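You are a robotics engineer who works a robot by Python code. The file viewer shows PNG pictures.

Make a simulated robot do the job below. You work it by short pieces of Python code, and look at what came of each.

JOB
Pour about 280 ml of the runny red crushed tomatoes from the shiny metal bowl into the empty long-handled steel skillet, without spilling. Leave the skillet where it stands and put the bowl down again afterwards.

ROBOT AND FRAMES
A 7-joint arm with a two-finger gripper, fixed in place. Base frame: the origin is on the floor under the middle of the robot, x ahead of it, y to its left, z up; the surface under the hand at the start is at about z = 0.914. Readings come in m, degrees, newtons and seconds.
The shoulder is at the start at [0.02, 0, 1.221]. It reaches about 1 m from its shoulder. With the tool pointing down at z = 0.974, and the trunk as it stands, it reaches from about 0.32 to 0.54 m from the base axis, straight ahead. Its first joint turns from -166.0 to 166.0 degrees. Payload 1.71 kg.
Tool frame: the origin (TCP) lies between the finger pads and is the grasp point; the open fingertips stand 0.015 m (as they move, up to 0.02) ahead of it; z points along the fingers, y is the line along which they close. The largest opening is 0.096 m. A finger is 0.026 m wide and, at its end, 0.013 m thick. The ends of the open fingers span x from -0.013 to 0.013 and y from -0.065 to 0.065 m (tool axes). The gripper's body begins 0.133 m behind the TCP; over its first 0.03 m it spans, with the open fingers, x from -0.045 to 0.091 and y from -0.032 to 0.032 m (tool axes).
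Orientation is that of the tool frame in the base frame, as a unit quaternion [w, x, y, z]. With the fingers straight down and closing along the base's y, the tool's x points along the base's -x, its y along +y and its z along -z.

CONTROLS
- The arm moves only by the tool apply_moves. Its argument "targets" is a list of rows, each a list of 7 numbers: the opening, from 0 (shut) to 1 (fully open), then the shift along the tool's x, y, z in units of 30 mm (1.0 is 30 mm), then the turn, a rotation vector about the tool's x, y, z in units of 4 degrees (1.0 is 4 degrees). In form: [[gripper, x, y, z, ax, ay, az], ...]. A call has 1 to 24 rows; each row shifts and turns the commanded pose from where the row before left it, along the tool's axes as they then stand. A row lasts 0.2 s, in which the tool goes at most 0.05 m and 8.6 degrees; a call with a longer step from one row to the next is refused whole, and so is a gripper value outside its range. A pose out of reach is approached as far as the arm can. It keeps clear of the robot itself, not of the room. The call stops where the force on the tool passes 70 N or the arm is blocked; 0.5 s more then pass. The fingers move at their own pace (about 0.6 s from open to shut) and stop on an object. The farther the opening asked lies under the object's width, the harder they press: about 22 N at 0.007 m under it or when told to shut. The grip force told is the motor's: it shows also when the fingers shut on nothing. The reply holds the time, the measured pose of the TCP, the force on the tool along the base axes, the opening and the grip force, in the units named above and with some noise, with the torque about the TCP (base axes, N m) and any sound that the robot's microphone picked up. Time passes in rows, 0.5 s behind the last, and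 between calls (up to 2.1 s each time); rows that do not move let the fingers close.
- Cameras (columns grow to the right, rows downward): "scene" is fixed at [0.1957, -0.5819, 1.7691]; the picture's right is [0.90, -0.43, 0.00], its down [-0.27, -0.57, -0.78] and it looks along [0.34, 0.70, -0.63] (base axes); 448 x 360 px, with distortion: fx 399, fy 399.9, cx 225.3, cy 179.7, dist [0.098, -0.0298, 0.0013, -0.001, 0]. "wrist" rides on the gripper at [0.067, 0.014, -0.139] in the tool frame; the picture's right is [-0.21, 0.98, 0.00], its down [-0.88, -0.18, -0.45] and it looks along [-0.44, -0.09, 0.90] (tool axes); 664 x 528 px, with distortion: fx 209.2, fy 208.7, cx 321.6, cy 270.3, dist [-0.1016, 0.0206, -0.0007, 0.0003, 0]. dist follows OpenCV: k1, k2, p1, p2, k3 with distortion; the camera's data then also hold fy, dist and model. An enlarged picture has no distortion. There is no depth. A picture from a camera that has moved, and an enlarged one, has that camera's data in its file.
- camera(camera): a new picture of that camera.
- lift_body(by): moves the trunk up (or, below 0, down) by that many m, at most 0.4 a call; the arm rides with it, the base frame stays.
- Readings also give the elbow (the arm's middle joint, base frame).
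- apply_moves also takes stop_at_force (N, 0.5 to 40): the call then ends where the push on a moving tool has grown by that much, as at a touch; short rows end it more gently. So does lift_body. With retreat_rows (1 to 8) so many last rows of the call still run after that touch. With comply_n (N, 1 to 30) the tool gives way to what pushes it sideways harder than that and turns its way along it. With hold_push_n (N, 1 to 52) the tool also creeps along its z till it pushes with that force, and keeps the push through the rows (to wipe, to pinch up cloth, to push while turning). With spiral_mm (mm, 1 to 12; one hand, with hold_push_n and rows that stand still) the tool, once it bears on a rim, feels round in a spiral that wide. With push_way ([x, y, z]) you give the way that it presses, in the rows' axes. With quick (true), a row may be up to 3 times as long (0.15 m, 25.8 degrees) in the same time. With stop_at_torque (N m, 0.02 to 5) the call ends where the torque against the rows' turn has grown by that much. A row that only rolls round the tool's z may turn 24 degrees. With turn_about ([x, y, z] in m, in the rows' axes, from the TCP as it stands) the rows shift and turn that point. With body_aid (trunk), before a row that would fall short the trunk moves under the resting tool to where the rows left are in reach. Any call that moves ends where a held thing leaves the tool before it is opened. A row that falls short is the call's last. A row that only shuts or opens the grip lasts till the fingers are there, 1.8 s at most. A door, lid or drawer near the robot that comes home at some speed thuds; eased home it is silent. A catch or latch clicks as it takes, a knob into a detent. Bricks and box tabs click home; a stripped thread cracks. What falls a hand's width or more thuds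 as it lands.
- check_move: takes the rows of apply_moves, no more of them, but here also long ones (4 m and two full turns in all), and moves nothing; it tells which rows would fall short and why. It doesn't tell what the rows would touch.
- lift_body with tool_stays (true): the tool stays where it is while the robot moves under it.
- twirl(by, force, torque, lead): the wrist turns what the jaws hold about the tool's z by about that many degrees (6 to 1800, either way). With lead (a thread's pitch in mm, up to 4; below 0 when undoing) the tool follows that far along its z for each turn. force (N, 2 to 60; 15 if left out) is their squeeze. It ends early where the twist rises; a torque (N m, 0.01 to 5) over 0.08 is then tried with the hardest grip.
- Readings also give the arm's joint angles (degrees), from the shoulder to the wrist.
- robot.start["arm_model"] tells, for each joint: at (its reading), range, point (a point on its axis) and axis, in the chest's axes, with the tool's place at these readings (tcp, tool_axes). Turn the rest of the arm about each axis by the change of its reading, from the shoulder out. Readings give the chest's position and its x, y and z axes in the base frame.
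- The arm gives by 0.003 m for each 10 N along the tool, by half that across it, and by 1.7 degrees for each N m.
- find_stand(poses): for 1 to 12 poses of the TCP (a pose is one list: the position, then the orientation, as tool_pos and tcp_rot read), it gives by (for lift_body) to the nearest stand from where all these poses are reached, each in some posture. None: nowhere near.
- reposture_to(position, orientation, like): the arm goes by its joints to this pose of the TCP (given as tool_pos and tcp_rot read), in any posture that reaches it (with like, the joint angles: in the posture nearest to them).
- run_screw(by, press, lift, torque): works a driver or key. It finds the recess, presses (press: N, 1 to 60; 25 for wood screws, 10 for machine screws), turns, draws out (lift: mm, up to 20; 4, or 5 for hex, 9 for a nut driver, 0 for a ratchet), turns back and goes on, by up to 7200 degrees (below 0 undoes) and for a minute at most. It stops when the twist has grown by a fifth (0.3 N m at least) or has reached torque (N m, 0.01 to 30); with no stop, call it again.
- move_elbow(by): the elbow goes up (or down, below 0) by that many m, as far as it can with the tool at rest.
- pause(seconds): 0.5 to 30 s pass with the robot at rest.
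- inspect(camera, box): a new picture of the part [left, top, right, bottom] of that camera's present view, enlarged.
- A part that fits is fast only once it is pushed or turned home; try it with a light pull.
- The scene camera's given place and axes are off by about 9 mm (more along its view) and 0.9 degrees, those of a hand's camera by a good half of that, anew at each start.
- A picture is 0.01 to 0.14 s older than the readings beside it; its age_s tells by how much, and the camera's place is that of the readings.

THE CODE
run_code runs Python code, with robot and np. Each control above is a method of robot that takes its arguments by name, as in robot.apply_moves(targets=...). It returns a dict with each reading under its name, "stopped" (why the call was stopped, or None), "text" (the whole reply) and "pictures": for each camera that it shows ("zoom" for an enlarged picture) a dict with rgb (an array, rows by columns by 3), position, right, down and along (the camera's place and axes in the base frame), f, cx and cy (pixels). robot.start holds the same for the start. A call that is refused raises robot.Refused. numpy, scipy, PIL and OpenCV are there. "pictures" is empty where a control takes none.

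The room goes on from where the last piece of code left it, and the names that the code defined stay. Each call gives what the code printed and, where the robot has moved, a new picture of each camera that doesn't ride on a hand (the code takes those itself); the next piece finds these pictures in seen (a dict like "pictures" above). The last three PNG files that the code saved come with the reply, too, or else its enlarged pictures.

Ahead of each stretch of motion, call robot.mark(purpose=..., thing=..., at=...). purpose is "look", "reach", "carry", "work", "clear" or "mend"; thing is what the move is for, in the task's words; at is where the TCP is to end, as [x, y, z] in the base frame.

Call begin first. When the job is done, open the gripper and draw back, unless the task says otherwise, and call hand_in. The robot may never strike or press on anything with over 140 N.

Request:
begin()

```text
The code runs in /workdir/runs/start0.
time: 0.0
tool_pos: [0.421, -0.0251, 1.3339]
tcp_rot: [-0.001, 0.0, 1.0, 0.0]
force: [-0.5, 0.4, -0.8]
torque: [-0.04, -0.01, -0.01]
width: 0.0957
grip_force: 0.0
joint angles: [3.2, -0.2, -0.6, 100.9, 0.1, 78.4, -3.8]
elbow: [0.0568, -0.0005, 1.6251]
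trunk travel left (down, up): [-0.3, 0.086]
chest position: [0.0208, 0.0012, 1.2205]
chest axes: [[0.9999, -0.0002, -0.0166], [0.0002, 1.0, 0.0], [0.0166, 0.0, 0.9999]]
at 0 s; pictures: scene
```

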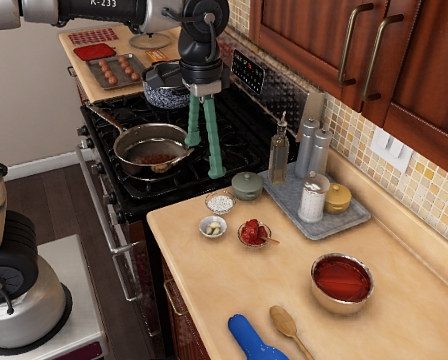

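```python
from PIL import Image
import cv2
print(robot.start.keys())
print(robot.start['arm_model'])
print({k:v for k,v in robot.start['pictures']['scene'].items() if k!='rgb'})
s=robot.camera(camera='scene')['pictures']['scene']
w=robot.camera(camera='wrist')['pictures']['wrist']
print({k:v for k,v in w.items() if k!='rgb'})
Image.fromarray(s['rgb']).resize((1344,1080),Image.LANCZOS).save('s.png')
Image.fromarray(w['rgb']).resize((1328,1056),Image.LANCZOS).save('w.png')
w0=w;s0=s
```

```text
dict_keys(['stopped', 'text', 'time', 'tool_pos', 'tcp_rot', 'force', 'torque', 'width', 'grip_force', 'joint angles', 'elbow', 'trunk travel left (down, up)', 'chest position', 'chest axes', 'pictures', 'arm_model'])
{'at': [3.17, -0.19, -0.61, 100.95, 0.06, 78.37, -3.79], 'range': [[-164.0, 164.0], [-84.0, 118.0], [-147.0, 147.0], [2.0, 147.0], [-164.0, 164.0], [-115.0, 115.0], [-172.0, 172.0]], 'point': [[0.0026, 0.0, -0.1689], [-0.0002, 0.0, 0.0005], [-0.0026, 0.0, 0.1212], [0.0302, -0.0025, 0.4037], [0.1429, -0.01, 0.4233], [0.3685, -0.0248, 0.3842], [0.3708, -0.0248, 0.3142]], 'axis': [[0.0165, 0.0, -0.9999], [0.0552, 0.9985, 0.0009], [-0.0199, 0.0002, 0.9998], [0.0659, 0.9978, 0.0012], [0.9833, -0.0648, -0.1703], [0.0661, 0.9978, 0.0022], [0.0319, 0.0001, -0.9995]], 'slides': [False, False, False, False, False, False, False], 'tcp': [0.3768, -0.0248, 0.1273], 'tool_axes': [[-0.9995, 0.0001, -0.0319], [0.0001, 1.0, 0.0001], [0.0319, 0.0001, -0.9995]]}
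{'position': array([ 0.1957, -0.5819,  1.7691]), 'right': array([ 0.9018, -0.4322,  0.    ]), 'down': array([-0.2723, -0.5682, -0.7765]), 'along': array([ 0.3356,  0.7003, -0.6301]), 'f': 399.0, 'cx': 225.3, 'cy': 179.7, 'fy': 399.9, 'dist': array([ 0.098 , -0.0298,  0.0013, -0.001 ,  0.    ]), 'model': 'radial', 'age_s': 0.044}
{'position': array([ 0.3531, -0.0117,  1.4738]), 'right': array([2.066e-01, 9.784e-01, 7.000e-04]), 'down': array([ 0.8768, -0.1855,  0.4435]), 'along': array([ 0.4341, -0.0911, -0.8962]), 'f': 209.2, 'cx': 321.6, 'cy': 270.3, 'fy': 208.7, 'dist': array([-0.1016,  0.0206, -0.0007,  0.0003,  0.    ]), 'model': 'radial', 'age_s': 0.037}
at 0 s; pictures: s.png, w.png
```

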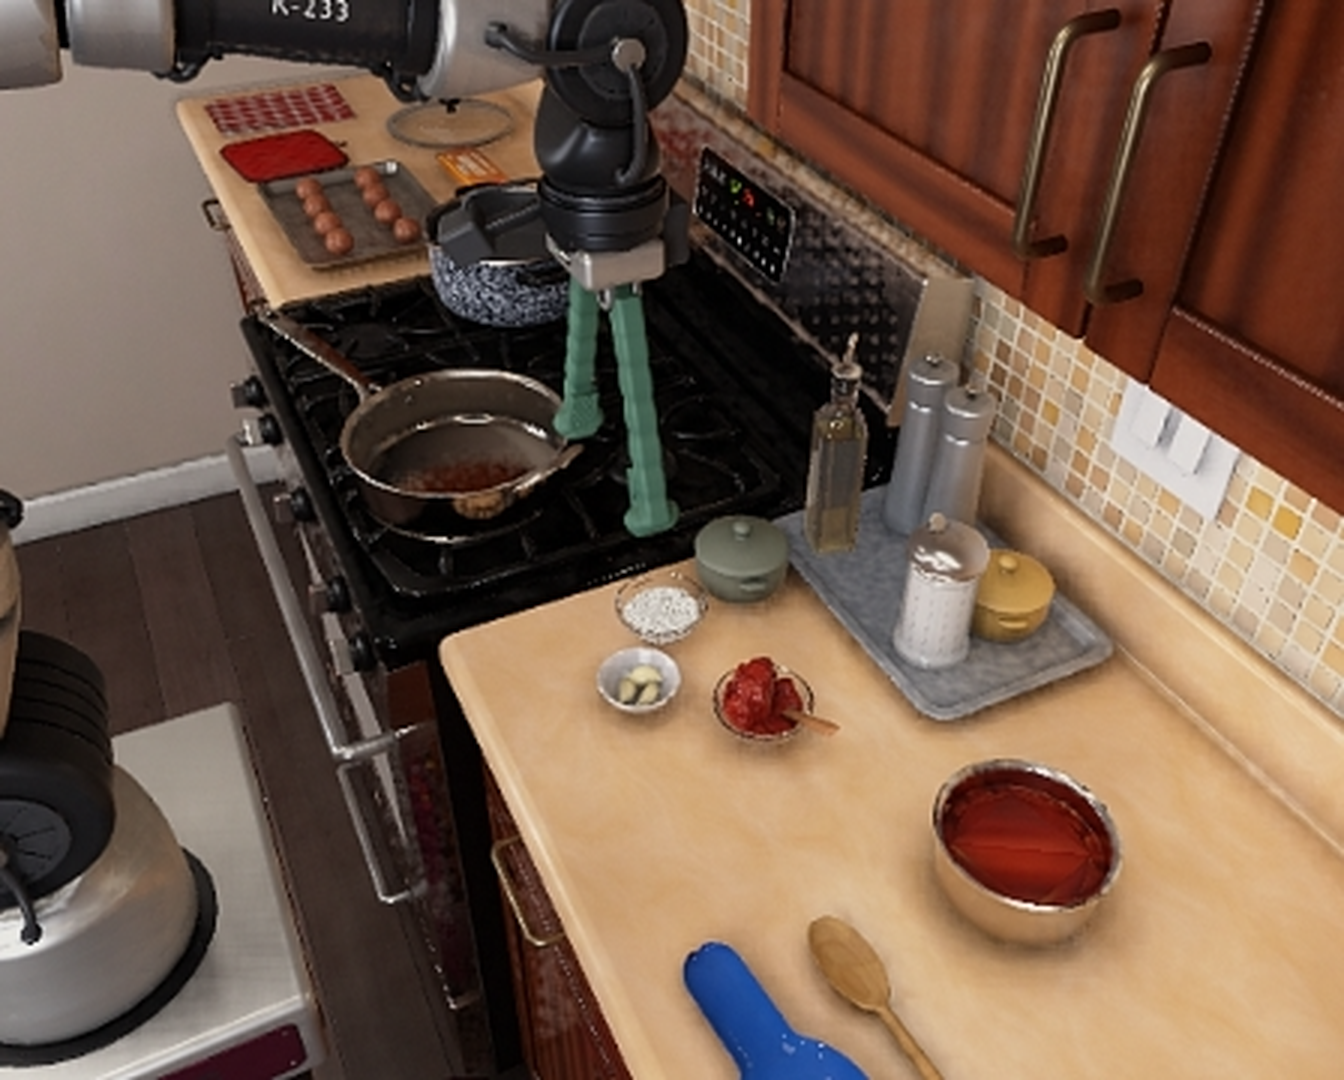

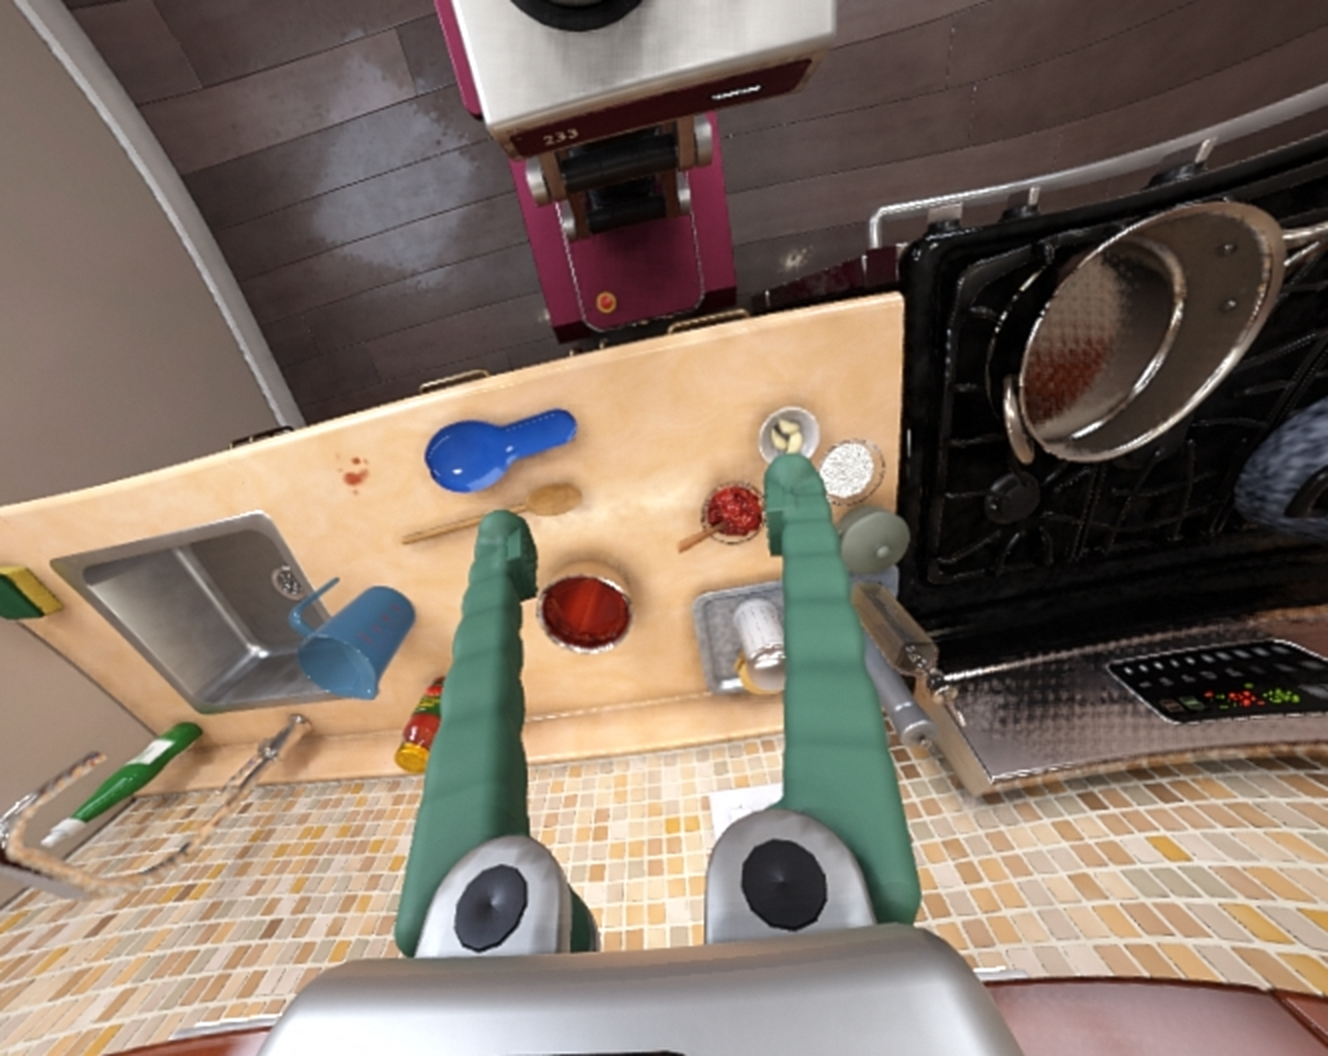

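```python
def zoom(cam,box,name=None):
    z=robot.inspect(camera=cam,box=box)['pictures']['zoom']
    if name: Image.fromarray(z['rgb']).save(name)
    return z
zb=zoom('scene',[300,240,384,324],'zb.png')
print({k:v for k,v in zb.items() if k!='rgb'},zb['rgb'].shape)
zs=zoom('scene',[75,90,205,200],'zs.png')
print({k:v for k,v in zs.items() if k!='rgb'},zs['rgb'].shape)
zwb=zoom('wrist',[245,255,345,345],'zwb.png')
print({k:v for k,v in zwb.items() if k!='rgb'},zwb['rgb'].shape)
```

```text
{'position': array([ 0.1957, -0.5819,  1.7691]), 'right': array([ 0.9018, -0.4322,  0.    ]), 'down': array([-0.2723, -0.5682, -0.7765]), 'along': array([ 0.3356,  0.7003, -0.6301]), 'f': 1731.9, 'cx': -275.0, 'cy': -256.6, 'age_s': 0.044} (358, 448, 3)
{'position': array([ 0.1957, -0.5819,  1.7691]), 'right': array([ 0.9018, -0.4322,  0.    ]), 'down': array([-0.2723, -0.5682, -0.7765]), 'along': array([ 0.3356,  0.7003, -0.6301]), 'f': 1308.3, 'cx': 499.8, 'cy': 292.0, 'age_s': 0.044} (358, 448, 3)
{'position': array([ 0.3531, -0.0117,  1.4738]), 'right': array([2.066e-01, 9.784e-01, 7.000e-04]), 'down': array([ 0.8768, -0.1855,  0.4435]), 'along': array([ 0.4341, -0.0911, -0.8962]), 'f': 1183.3, 'cx': 487.7, 'cy': 87.8, 'age_s': 0.037} (524, 664, 3)
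at 0 s; pictures: zb.png, zs.png, zwb.png
```

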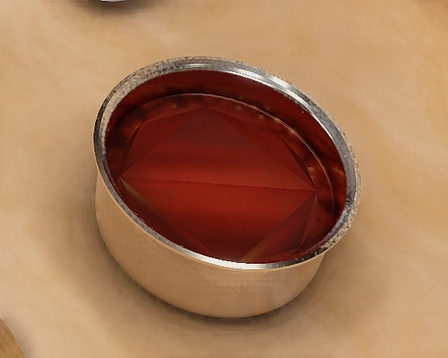

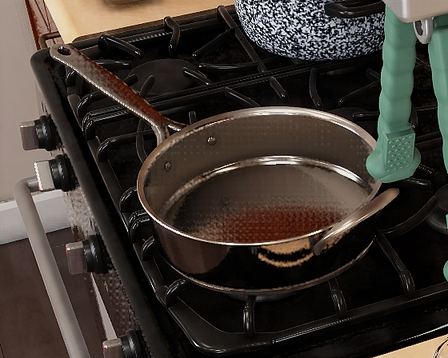

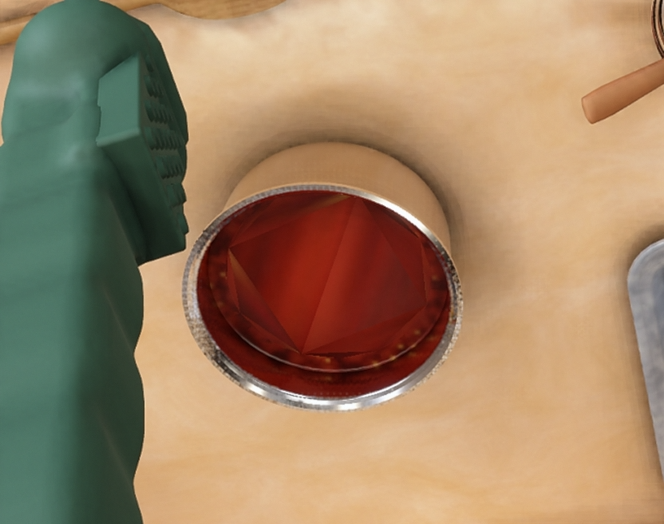

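```python
def up(z,name,k=3,grid=True):
    im=cv2.resize(z['rgb'],None,fx=k,fy=k,interpolation=cv2.INTER_CUBIC)
    if grid:
        H,W=z['rgb'].shape[:2]
        for x in range(0,W,50):
            cv2.line(im,(int((x+.5)*k),0),(int((x+.5)*k),12),(0,255,0),1); cv2.putText(im,str(x),(int(x*k)+3,22),0,.45,(0,255,0),1)
        for y in range(0,H,50):
            cv2.line(im,(0,int((y+.5)*k)),(12,int((y+.5)*k)),(0,255,0),1); cv2.putText(im,str(y),(14,int(y*k)+5),0,.45,(0,255,0),1)
    Image.fromarray(im).save(name)
up(zb,'zb.png');up(zwb,'zwb.png',2)
zws=zoom('wrist',[485,85,664,245]); up(zws,'zws.png',2)
print({k:v for k,v in zws.items() if k!='rgb'},zws['rgb'].shape)
```

```text
{'position': array([ 0.3531, -0.0117,  1.4738]), 'right': array([2.066e-01, 9.784e-01, 7.000e-04]), 'down': array([ 0.8768, -0.1855,  0.4435]), 'along': array([ 0.4341, -0.0911, -0.8962]), 'f': 596.6, 'cx': -462.7, 'cy': 600.2, 'age_s': 0.037} (524, 664, 3)
at 0 s; pictures: zb.png, zwb.png, zws.png
```

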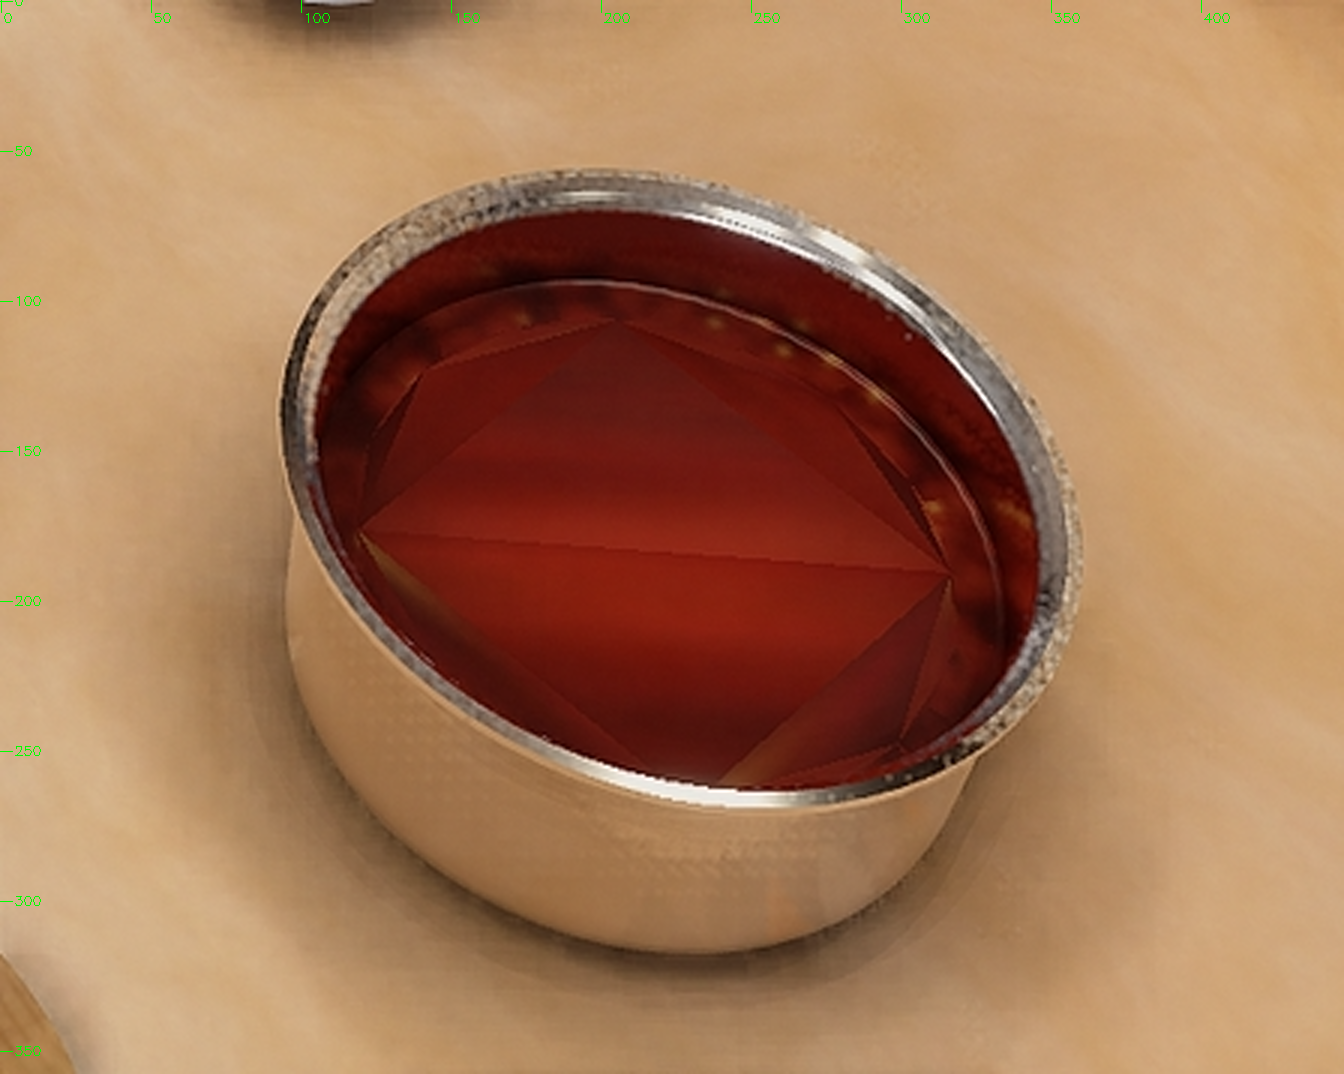

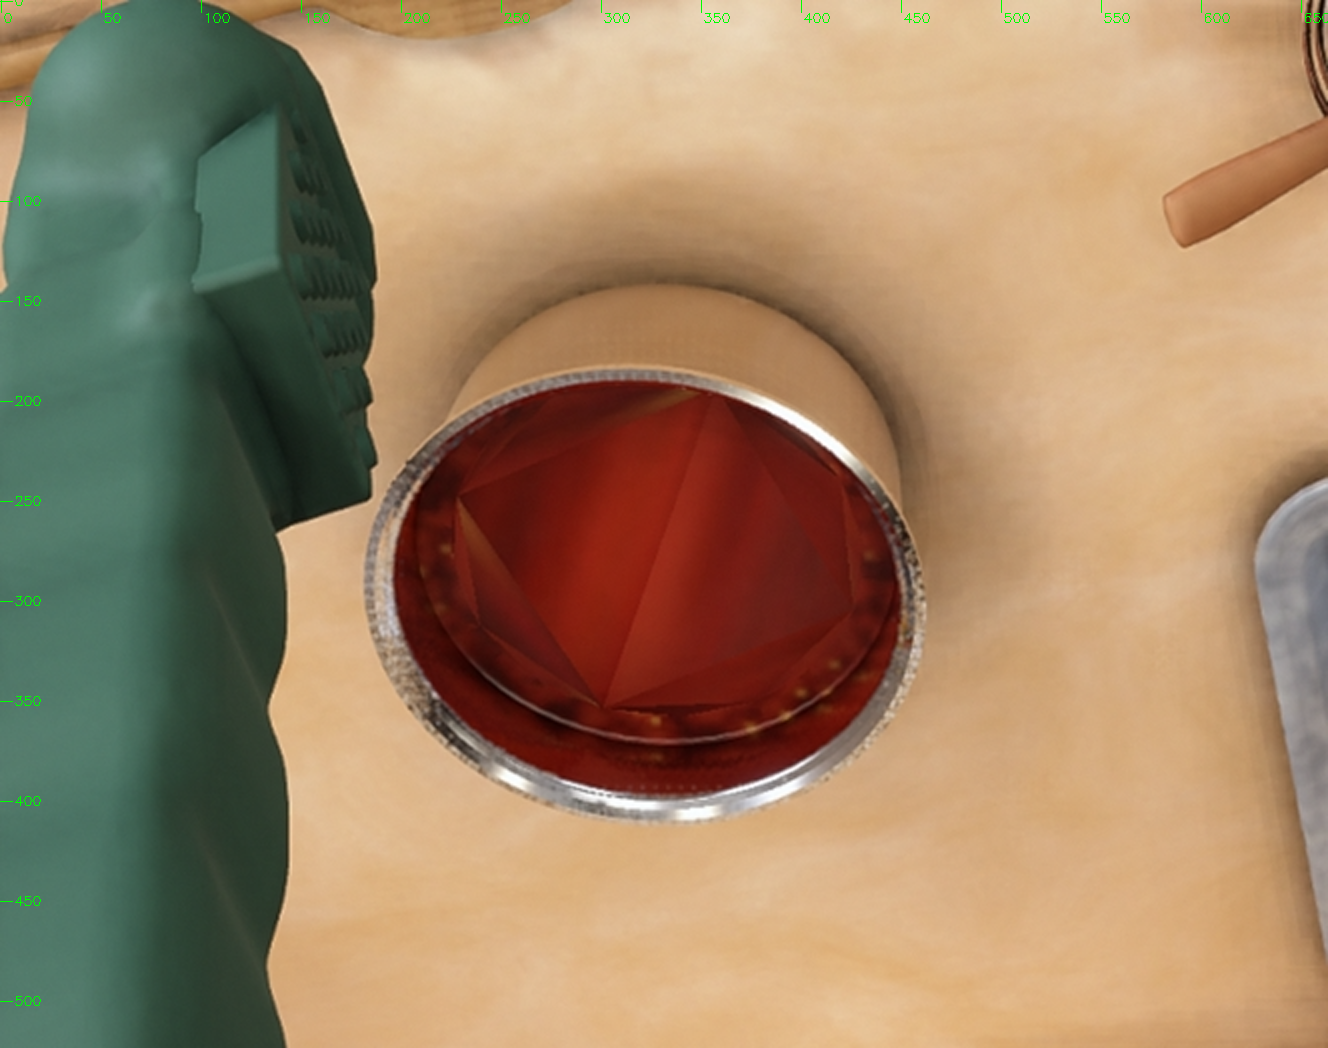

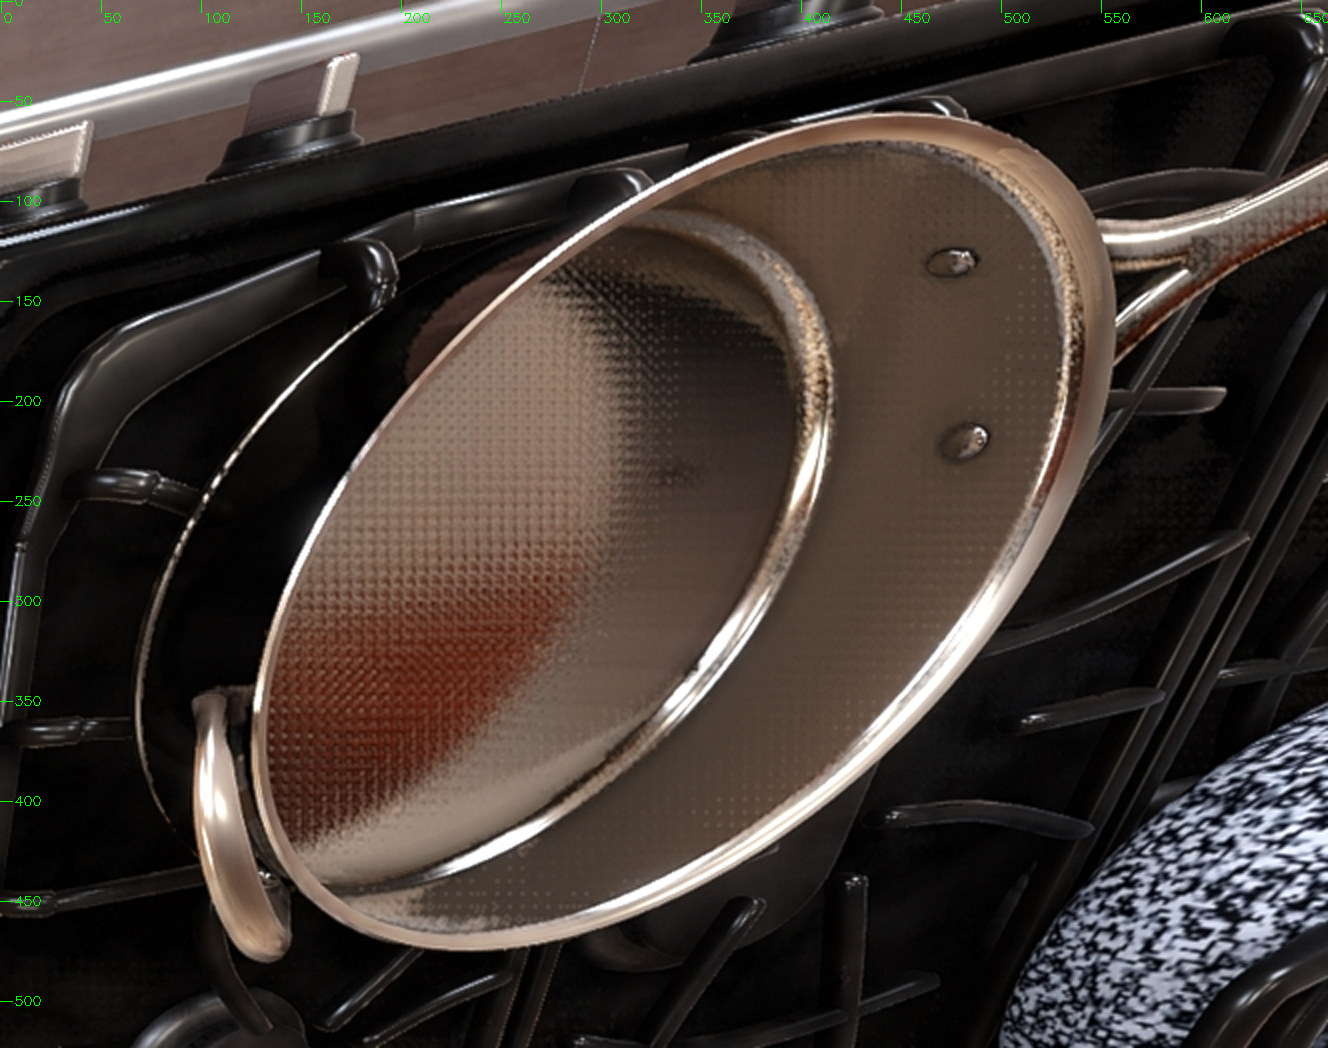

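```python
zs2=zoom('scene',[105,112,200,188]); up(zs2,'zs2.png',3)
```

```text
at 0 s; pictures: zs2.png
```

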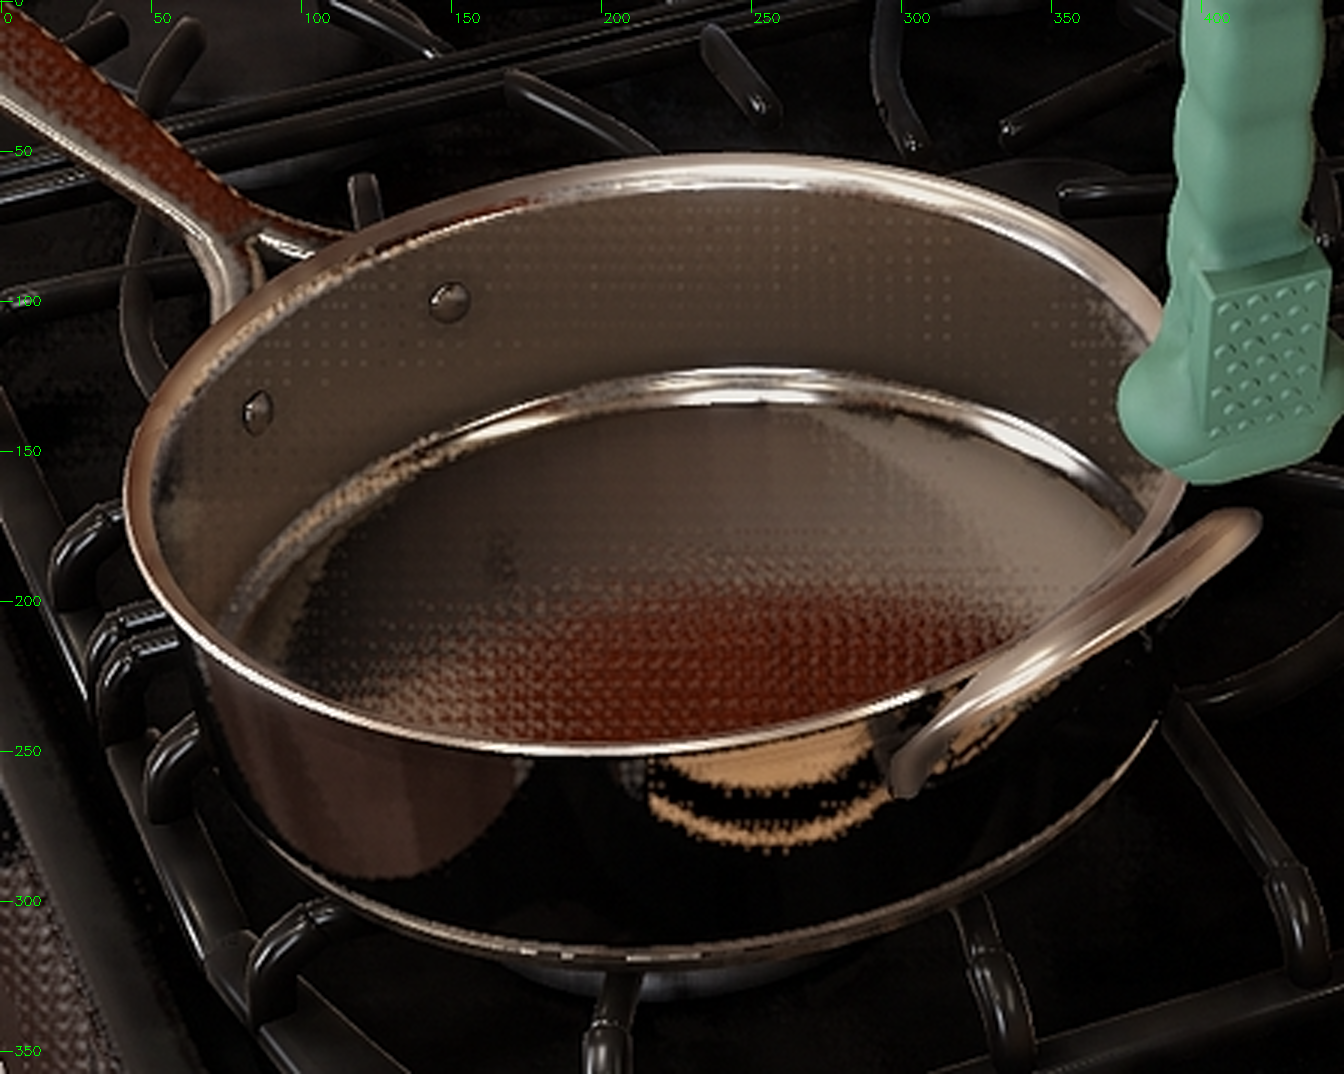

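```python
from scipy.optimize import least_squares
from scipy.spatial.transform import Rotation as Rot
def rays(c,pts,k=1):
    p=(np.array(pts,float)+.5)/k-.5
    if 'dist' in c and c.get('dist') is not None:
        K=np.array([[c['f'],0,c['cx']],[0,c['fy'],c['cy']],[0,0,1]])
        n=cv2.undistortPointsIter(p.reshape(-1,1,2),K,np.array(c['dist']),None,None,(3,100,1e-9)).reshape(-1,2)
    else:
        n=(p-[c['cx'],c['cy']])/c['f']
    return n[:,:1]*c['right']+n[:,1:]*c['down']+c['along']
def onz(c,pts,z,k=1):
    d=rays(c,pts,k); t=(z-c['position'][2])/d[:,2]
    return c['position']+d*t[:,None]
def proj(c,P,k=1):
    P=np.atleast_2d(P)-c['position']
    X=np.stack([P@c['right'],P@c['down'],P@c['along']],1)
    if 'dist' in c and c.get('dist') is not None:
        K=np.array([[c['f'],0,c['cx']],[0,c['fy'],c['cy']],[0,0,1]])
        p=cv2.projectPoints(X,np.zeros(3),np.zeros(3),K,np.array(c['dist']))[0].reshape(-1,2)
    else: p=X[:,:2]/X[:,2:]*c['f']+[c['cx'],c['cy']]
    return (p+.5)*k-.5
def fitc(views,z=None,x0=(.6,-.1,1,.06)):
    def res(v):
        zz=v[2] if z is None else z
        return np.concatenate([np.linalg.norm(onz(c,p,zz,k)[:,:2]-v[:2],axis=1)-v[3] for c,p,k in views])
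    r=least_squares(res,x0); 
    if z is not None: r.x[2]=z
    return r.x.round(4),round(r.fun.std(),5)
b1=[(280,420),(300,335),(350,262),(420,208),(500,178),(590,168),(700,180),(800,212),(900,268),(990,350),(1050,440),(1082,540),(1072,630),(1030,705),(975,755),(900,790),(820,808),(740,808),(640,790),(540,755),(440,695),(360,615),(305,520)]
b2=[(364,585),(378,510),(420,448),(480,402),(550,373),(630,363),(710,373),(790,405),(860,460),(905,520),(926,600),(915,675),(880,735),(820,785),(750,814),(670,824),(590,815),(510,788),(440,738),(385,665)]
l1=[(350,378),(420,320),(500,290),(590,280),(680,293),(770,325),(860,382),(940,460),(990,550),(1002,620)]
l2=[(415,520),(425,600),(470,668),(540,715),(610,738),(680,742),(760,730),(830,690),(880,630)]
k2=[(252,730),(268,630),(320,520),(400,405),(500,300),(600,215),(700,160),(800,124),(890,112),(980,124),(1060,170),(1105,240),(1116,330),(1100,440),(1050,555),(980,660),(880,765),(770,845),(650,908),(550,940),(460,950),(370,935),(300,890),(262,815)]
k1=[(123,500),(145,415),(210,330),(300,260),(400,212),(520,175),(640,156),(760,152),(880,164),(1000,198),(1100,255),(1160,320),(1180,500),(1120,575),(900,706),(760,745),(620,757),(480,752),(350,727),(240,680),(160,605)]
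print('bowl',fitc([(zb,b1,3),(zwb,b2,2)]))
print('liq',fitc([(zb,l1,3),(zwb,l2,2)]))
print('skillet',fitc([(zs2,k1,3),(zws,k2,2)],x0=(.5,.4,1,.12)))
for z in (.96,.97,.98,.99,1.0,1.01):
    print(z,fitc([(zb,b1,3)],z),fitc([(zwb,b2,2)],z))
for z in (.98,1.0,1.02):
    print(z,fitc([(zs2,k1,3)],z,(.5,.4,1,.12)),fitc([(zws,k2,2)],z,(.5,.4,1,.12)))
```

```text
bowl (array([ 0.6927, -0.1643,  0.9948,  0.0707]), np.float64(0.00544))
liq (array([ 0.6919, -0.1644,  0.973 ,  0.0625]), np.float64(0.00538))
skillet (array([0.446 , 0.4664, 1.0636, 0.116 ]), np.float64(0.00424))
0.96 (array([ 0.7228, -0.1454,  0.96  ,  0.0744]), np.float64(0.00043)) (array([ 0.7089, -0.176 ,  0.96  ,  0.0747]), np.float64(0.00037))
0.97 (array([ 0.7163, -0.1508,  0.97  ,  0.0735]), np.float64(0.00043)) (array([ 0.702 , -0.1728,  0.97  ,  0.0732]), np.float64(0.00036))
0.98 (array([ 0.7098, -0.1562,  0.98  ,  0.0726]), np.float64(0.00042)) (array([ 0.6951, -0.1696,  0.98  ,  0.0718]), np.float64(0.00035))
0.99 (array([ 0.7032, -0.1616,  0.99  ,  0.0717]), np.float64(0.00042)) (array([ 0.6881, -0.1664,  0.99  ,  0.0703]), np.float64(0.00035))
1.0 (array([ 0.6967, -0.167 ,  1.    ,  0.0707]), np.float64(0.00041)) (array([ 0.6812, -0.1632,  1.    ,  0.0689]), np.float64(0.00034))
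1.01 (array([ 0.6902, -0.1724,  1.01  ,  0.0698]), np.float64(0.00041)) (array([ 0.6743, -0.16  ,  1.01  ,  0.0674]), np.float64(0.00033))
0.98 (array([0.4733, 0.5936, 0.98  , 0.1335]), np.float64(0.0014)) (array([0.4668, 0.5604, 0.98  , 0.136 ]), np.float64(0.00119))
1.0 (array([0.4663, 0.5638, 1.    , 0.1301]), np.float64(0.00137)) (array([0.4622, 0.5372, 1.    , 0.1304]), np.float64(0.00114))
1.02 (array([0.4592, 0.534 , 1.02  , 0.1267]), np.float64(0.00133)) (array([0.4576, 0.5141, 1.02  , 0.1249]), np.float64(0.0011))
at 0 s; pictures: none, as the robot has not moved
```

```python
zf=zoom('scene',[165,105,255,185]); up(zf,'zf.png',3)
zg=zoom('scene',[130,0,290,130]); up(zg,'zg.png',3)
zwf=zoom('wrist',[215,200,435,375]); up(zwf,'zwf.png',2)
def q2R(q): return Rot.from_quat([q[1],q[2],q[3],q[0]])
def R2q(R):
    q=R.as_quat(); return [float(q[3]),float(q[0]),float(q[1]),float(q[2])]
R0=q2R([0,0,1,0])
for p in ([.69,-.23,.985],[.63,-.15,.985],[.66,-.22,.985]):
    for tilt in (0,15,30):
        R=Rot.from_euler('y',-tilt,degrees=True)*R0
        print(p,tilt,robot.find_stand(poses=[p+R2q(R)])['text'])
```

```text
[0.69, -0.23, 0.985] 0 by: None
[0.69, -0.23, 0.985] 15 by: 0.0
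[0.69, -0.23, 0.985] 30 by: 0.0
[0.63, -0.15, 0.985] 0 by: 0.0
[0.63, -0.15, 0.985] 15 by: 0.0
[0.63, -0.15, 0.985] 30 by: 0.0
[0.66, -0.22, 0.985] 0 by: 0.0
[0.66, -0.22, 0.985] 15 by: 0.0
[0.66, -0.22, 0.985] 30 by: 0.0
at 0 s; pictures: scene, zf.png, zg.png, zwf.png
```

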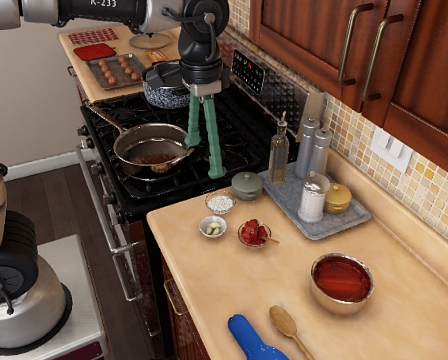

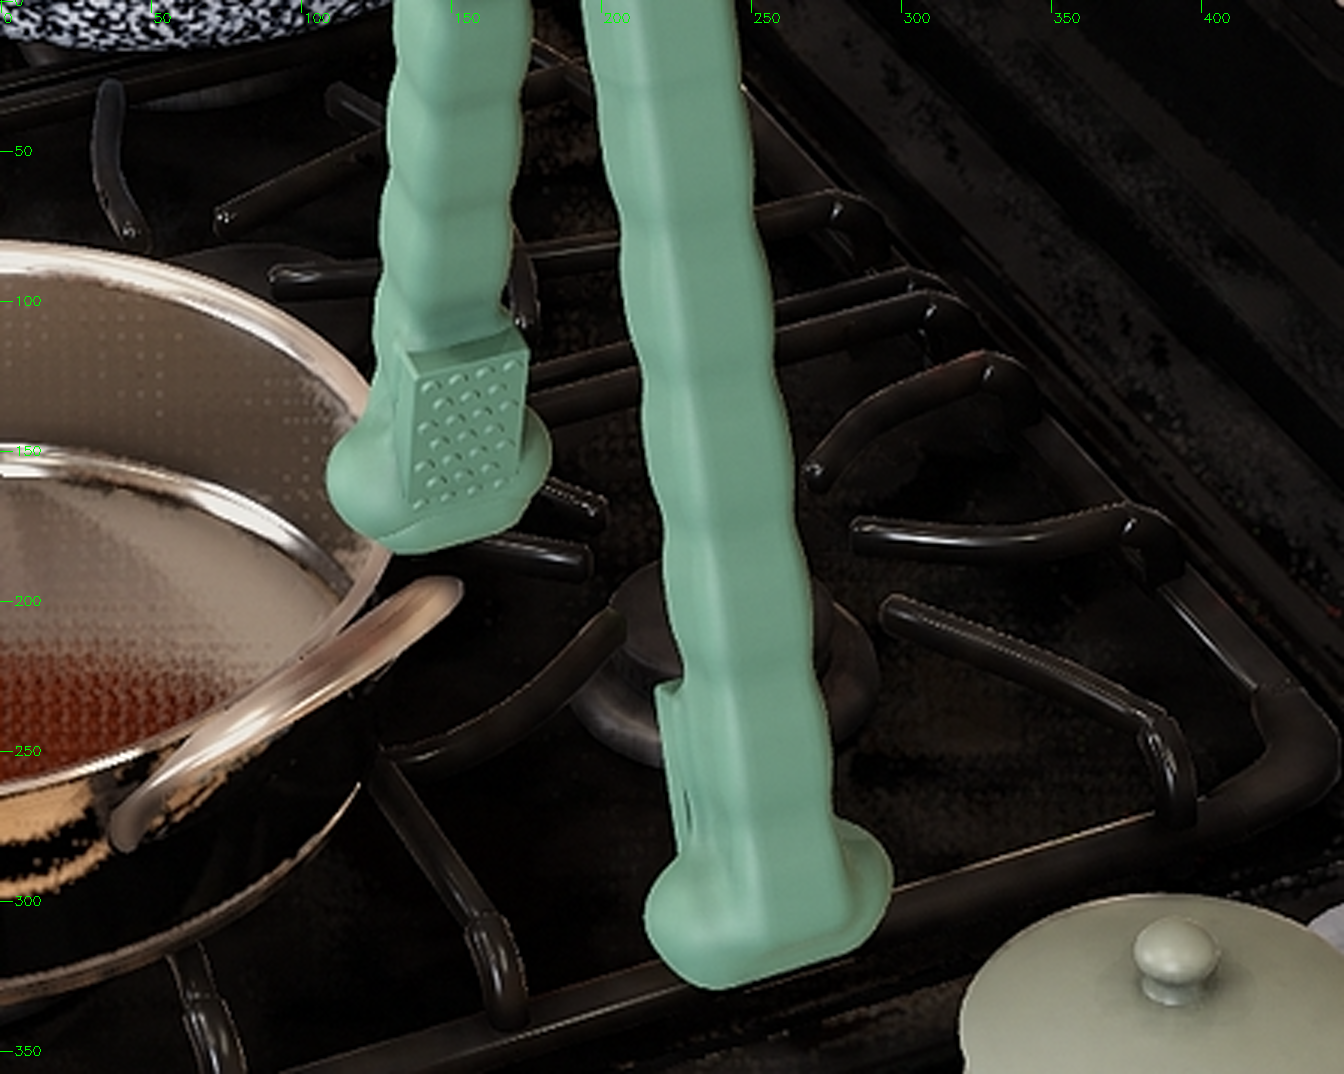

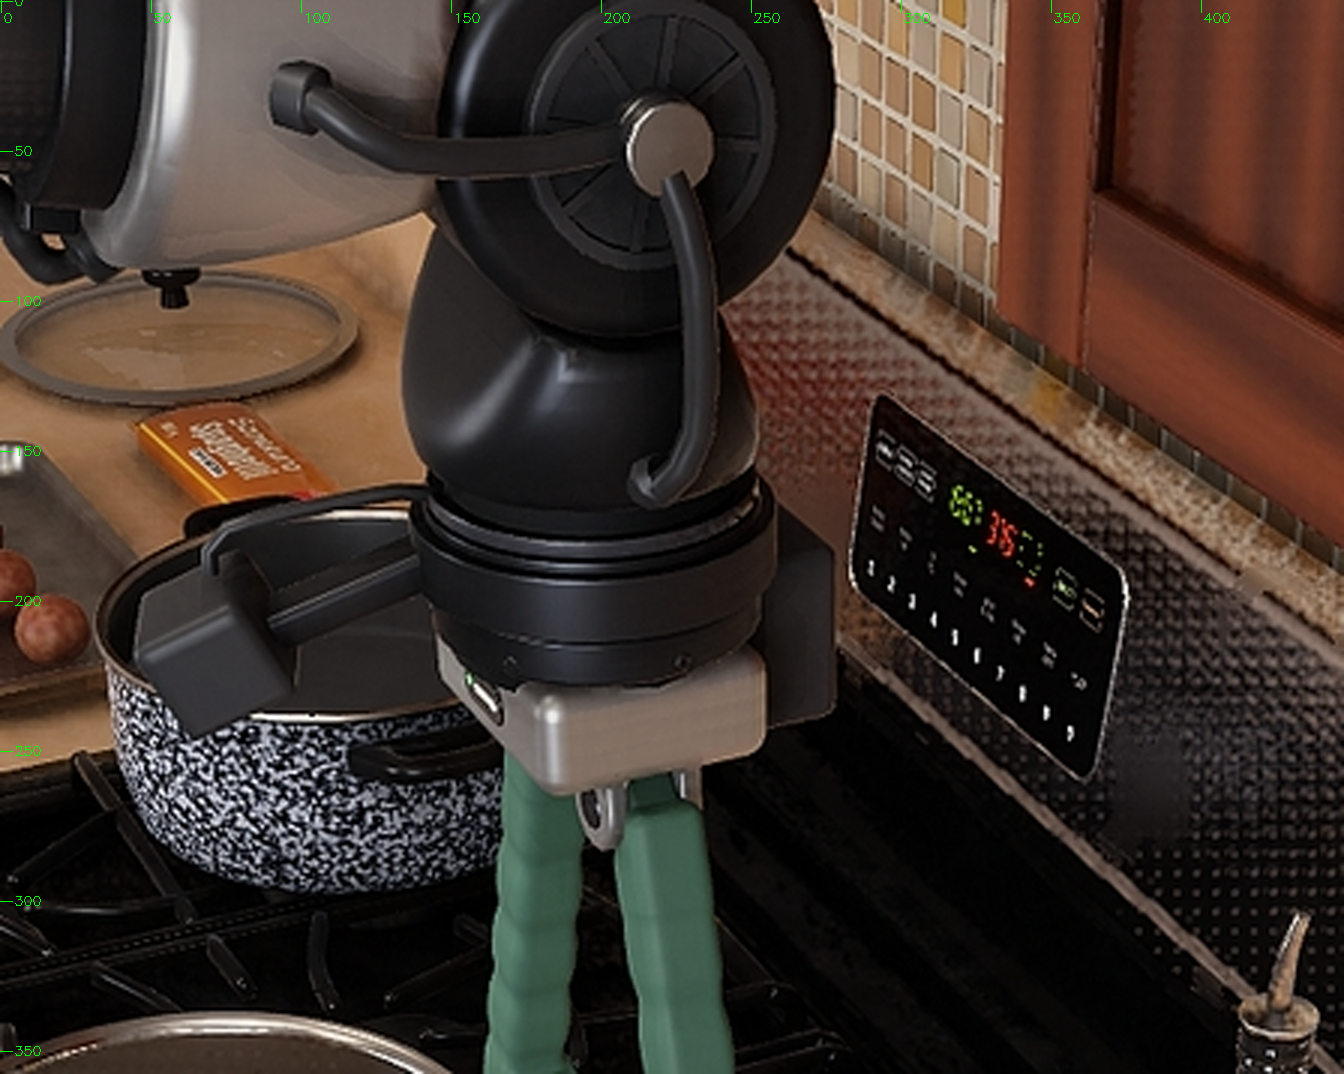

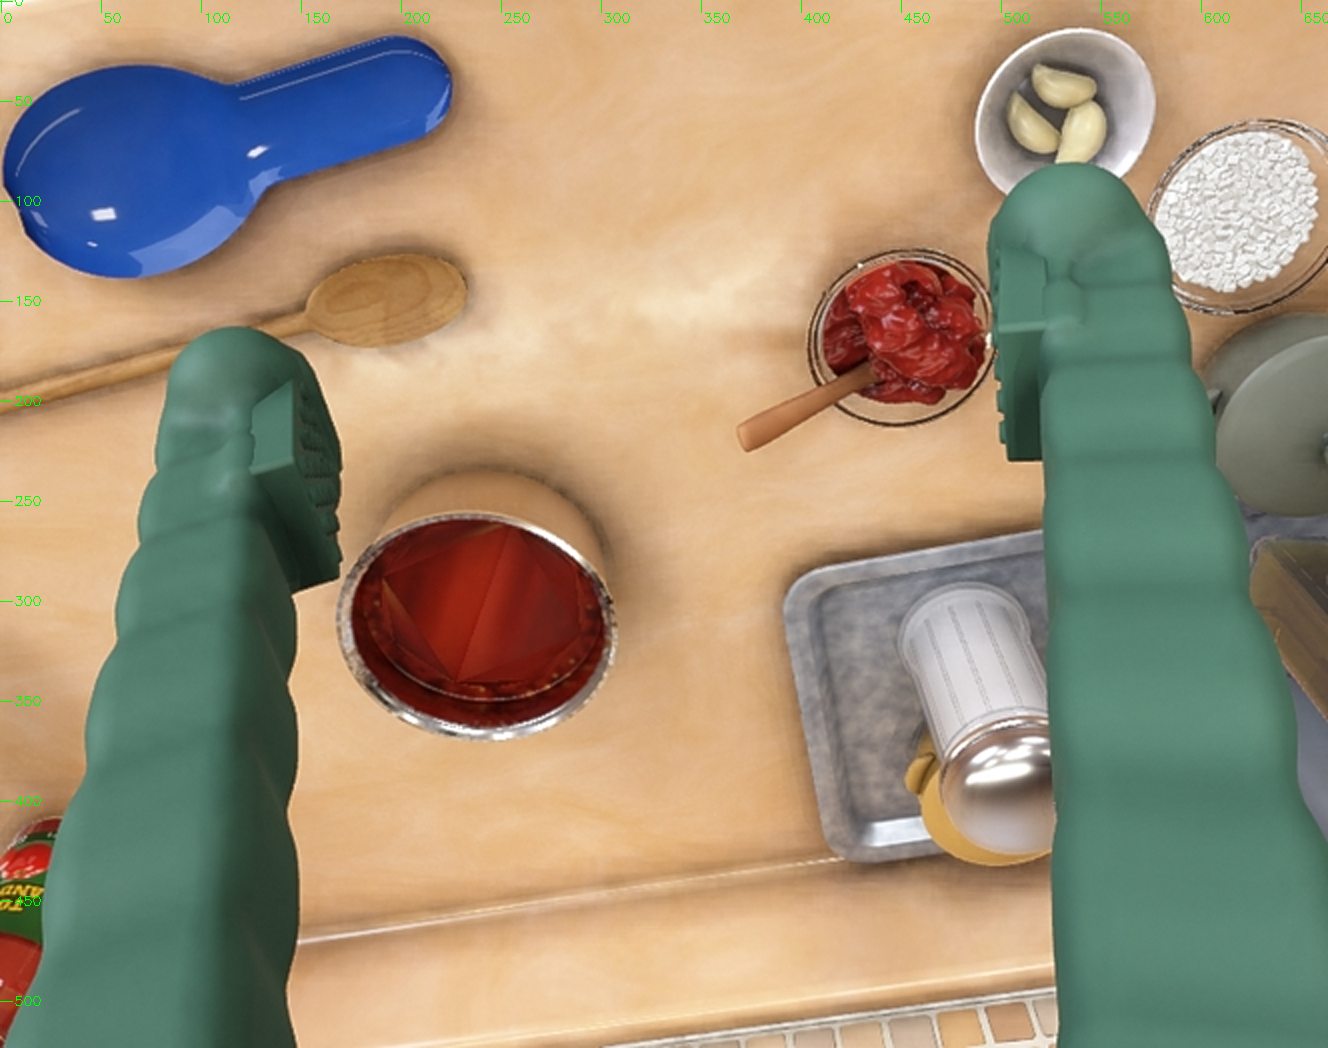

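```python
za=zoom('scene',[224,0,448,180]); up(za,'za.png',3)
zc=zoom('wrist',[330,300,664,528]); up(zc,'zc.png',2)
zd=zoom('wrist',[0,300,330,528]); up(zd,'zd.png',2)
print(onz(s0,[(445,650),(630,1075),(700,575)],.914,3).round(3))
print(onz(w0,[(900,295),(420,395),(900,590),(530,718),(720,690)],.914,2).round(3))
```

```text
[[ 0.363  0.311  0.914]
 [ 0.356 -0.169  0.914]
 [ 0.648  0.303  0.914]]
[[ 0.36   0.307  0.914]
 [ 0.353 -0.313  0.914]
 [ 0.801  0.327  0.914]
 [ 0.957 -0.366  0.914]
 [ 0.955  0.006  0.914]]
at 0 s; pictures: za.png, zc.png, zd.png
```

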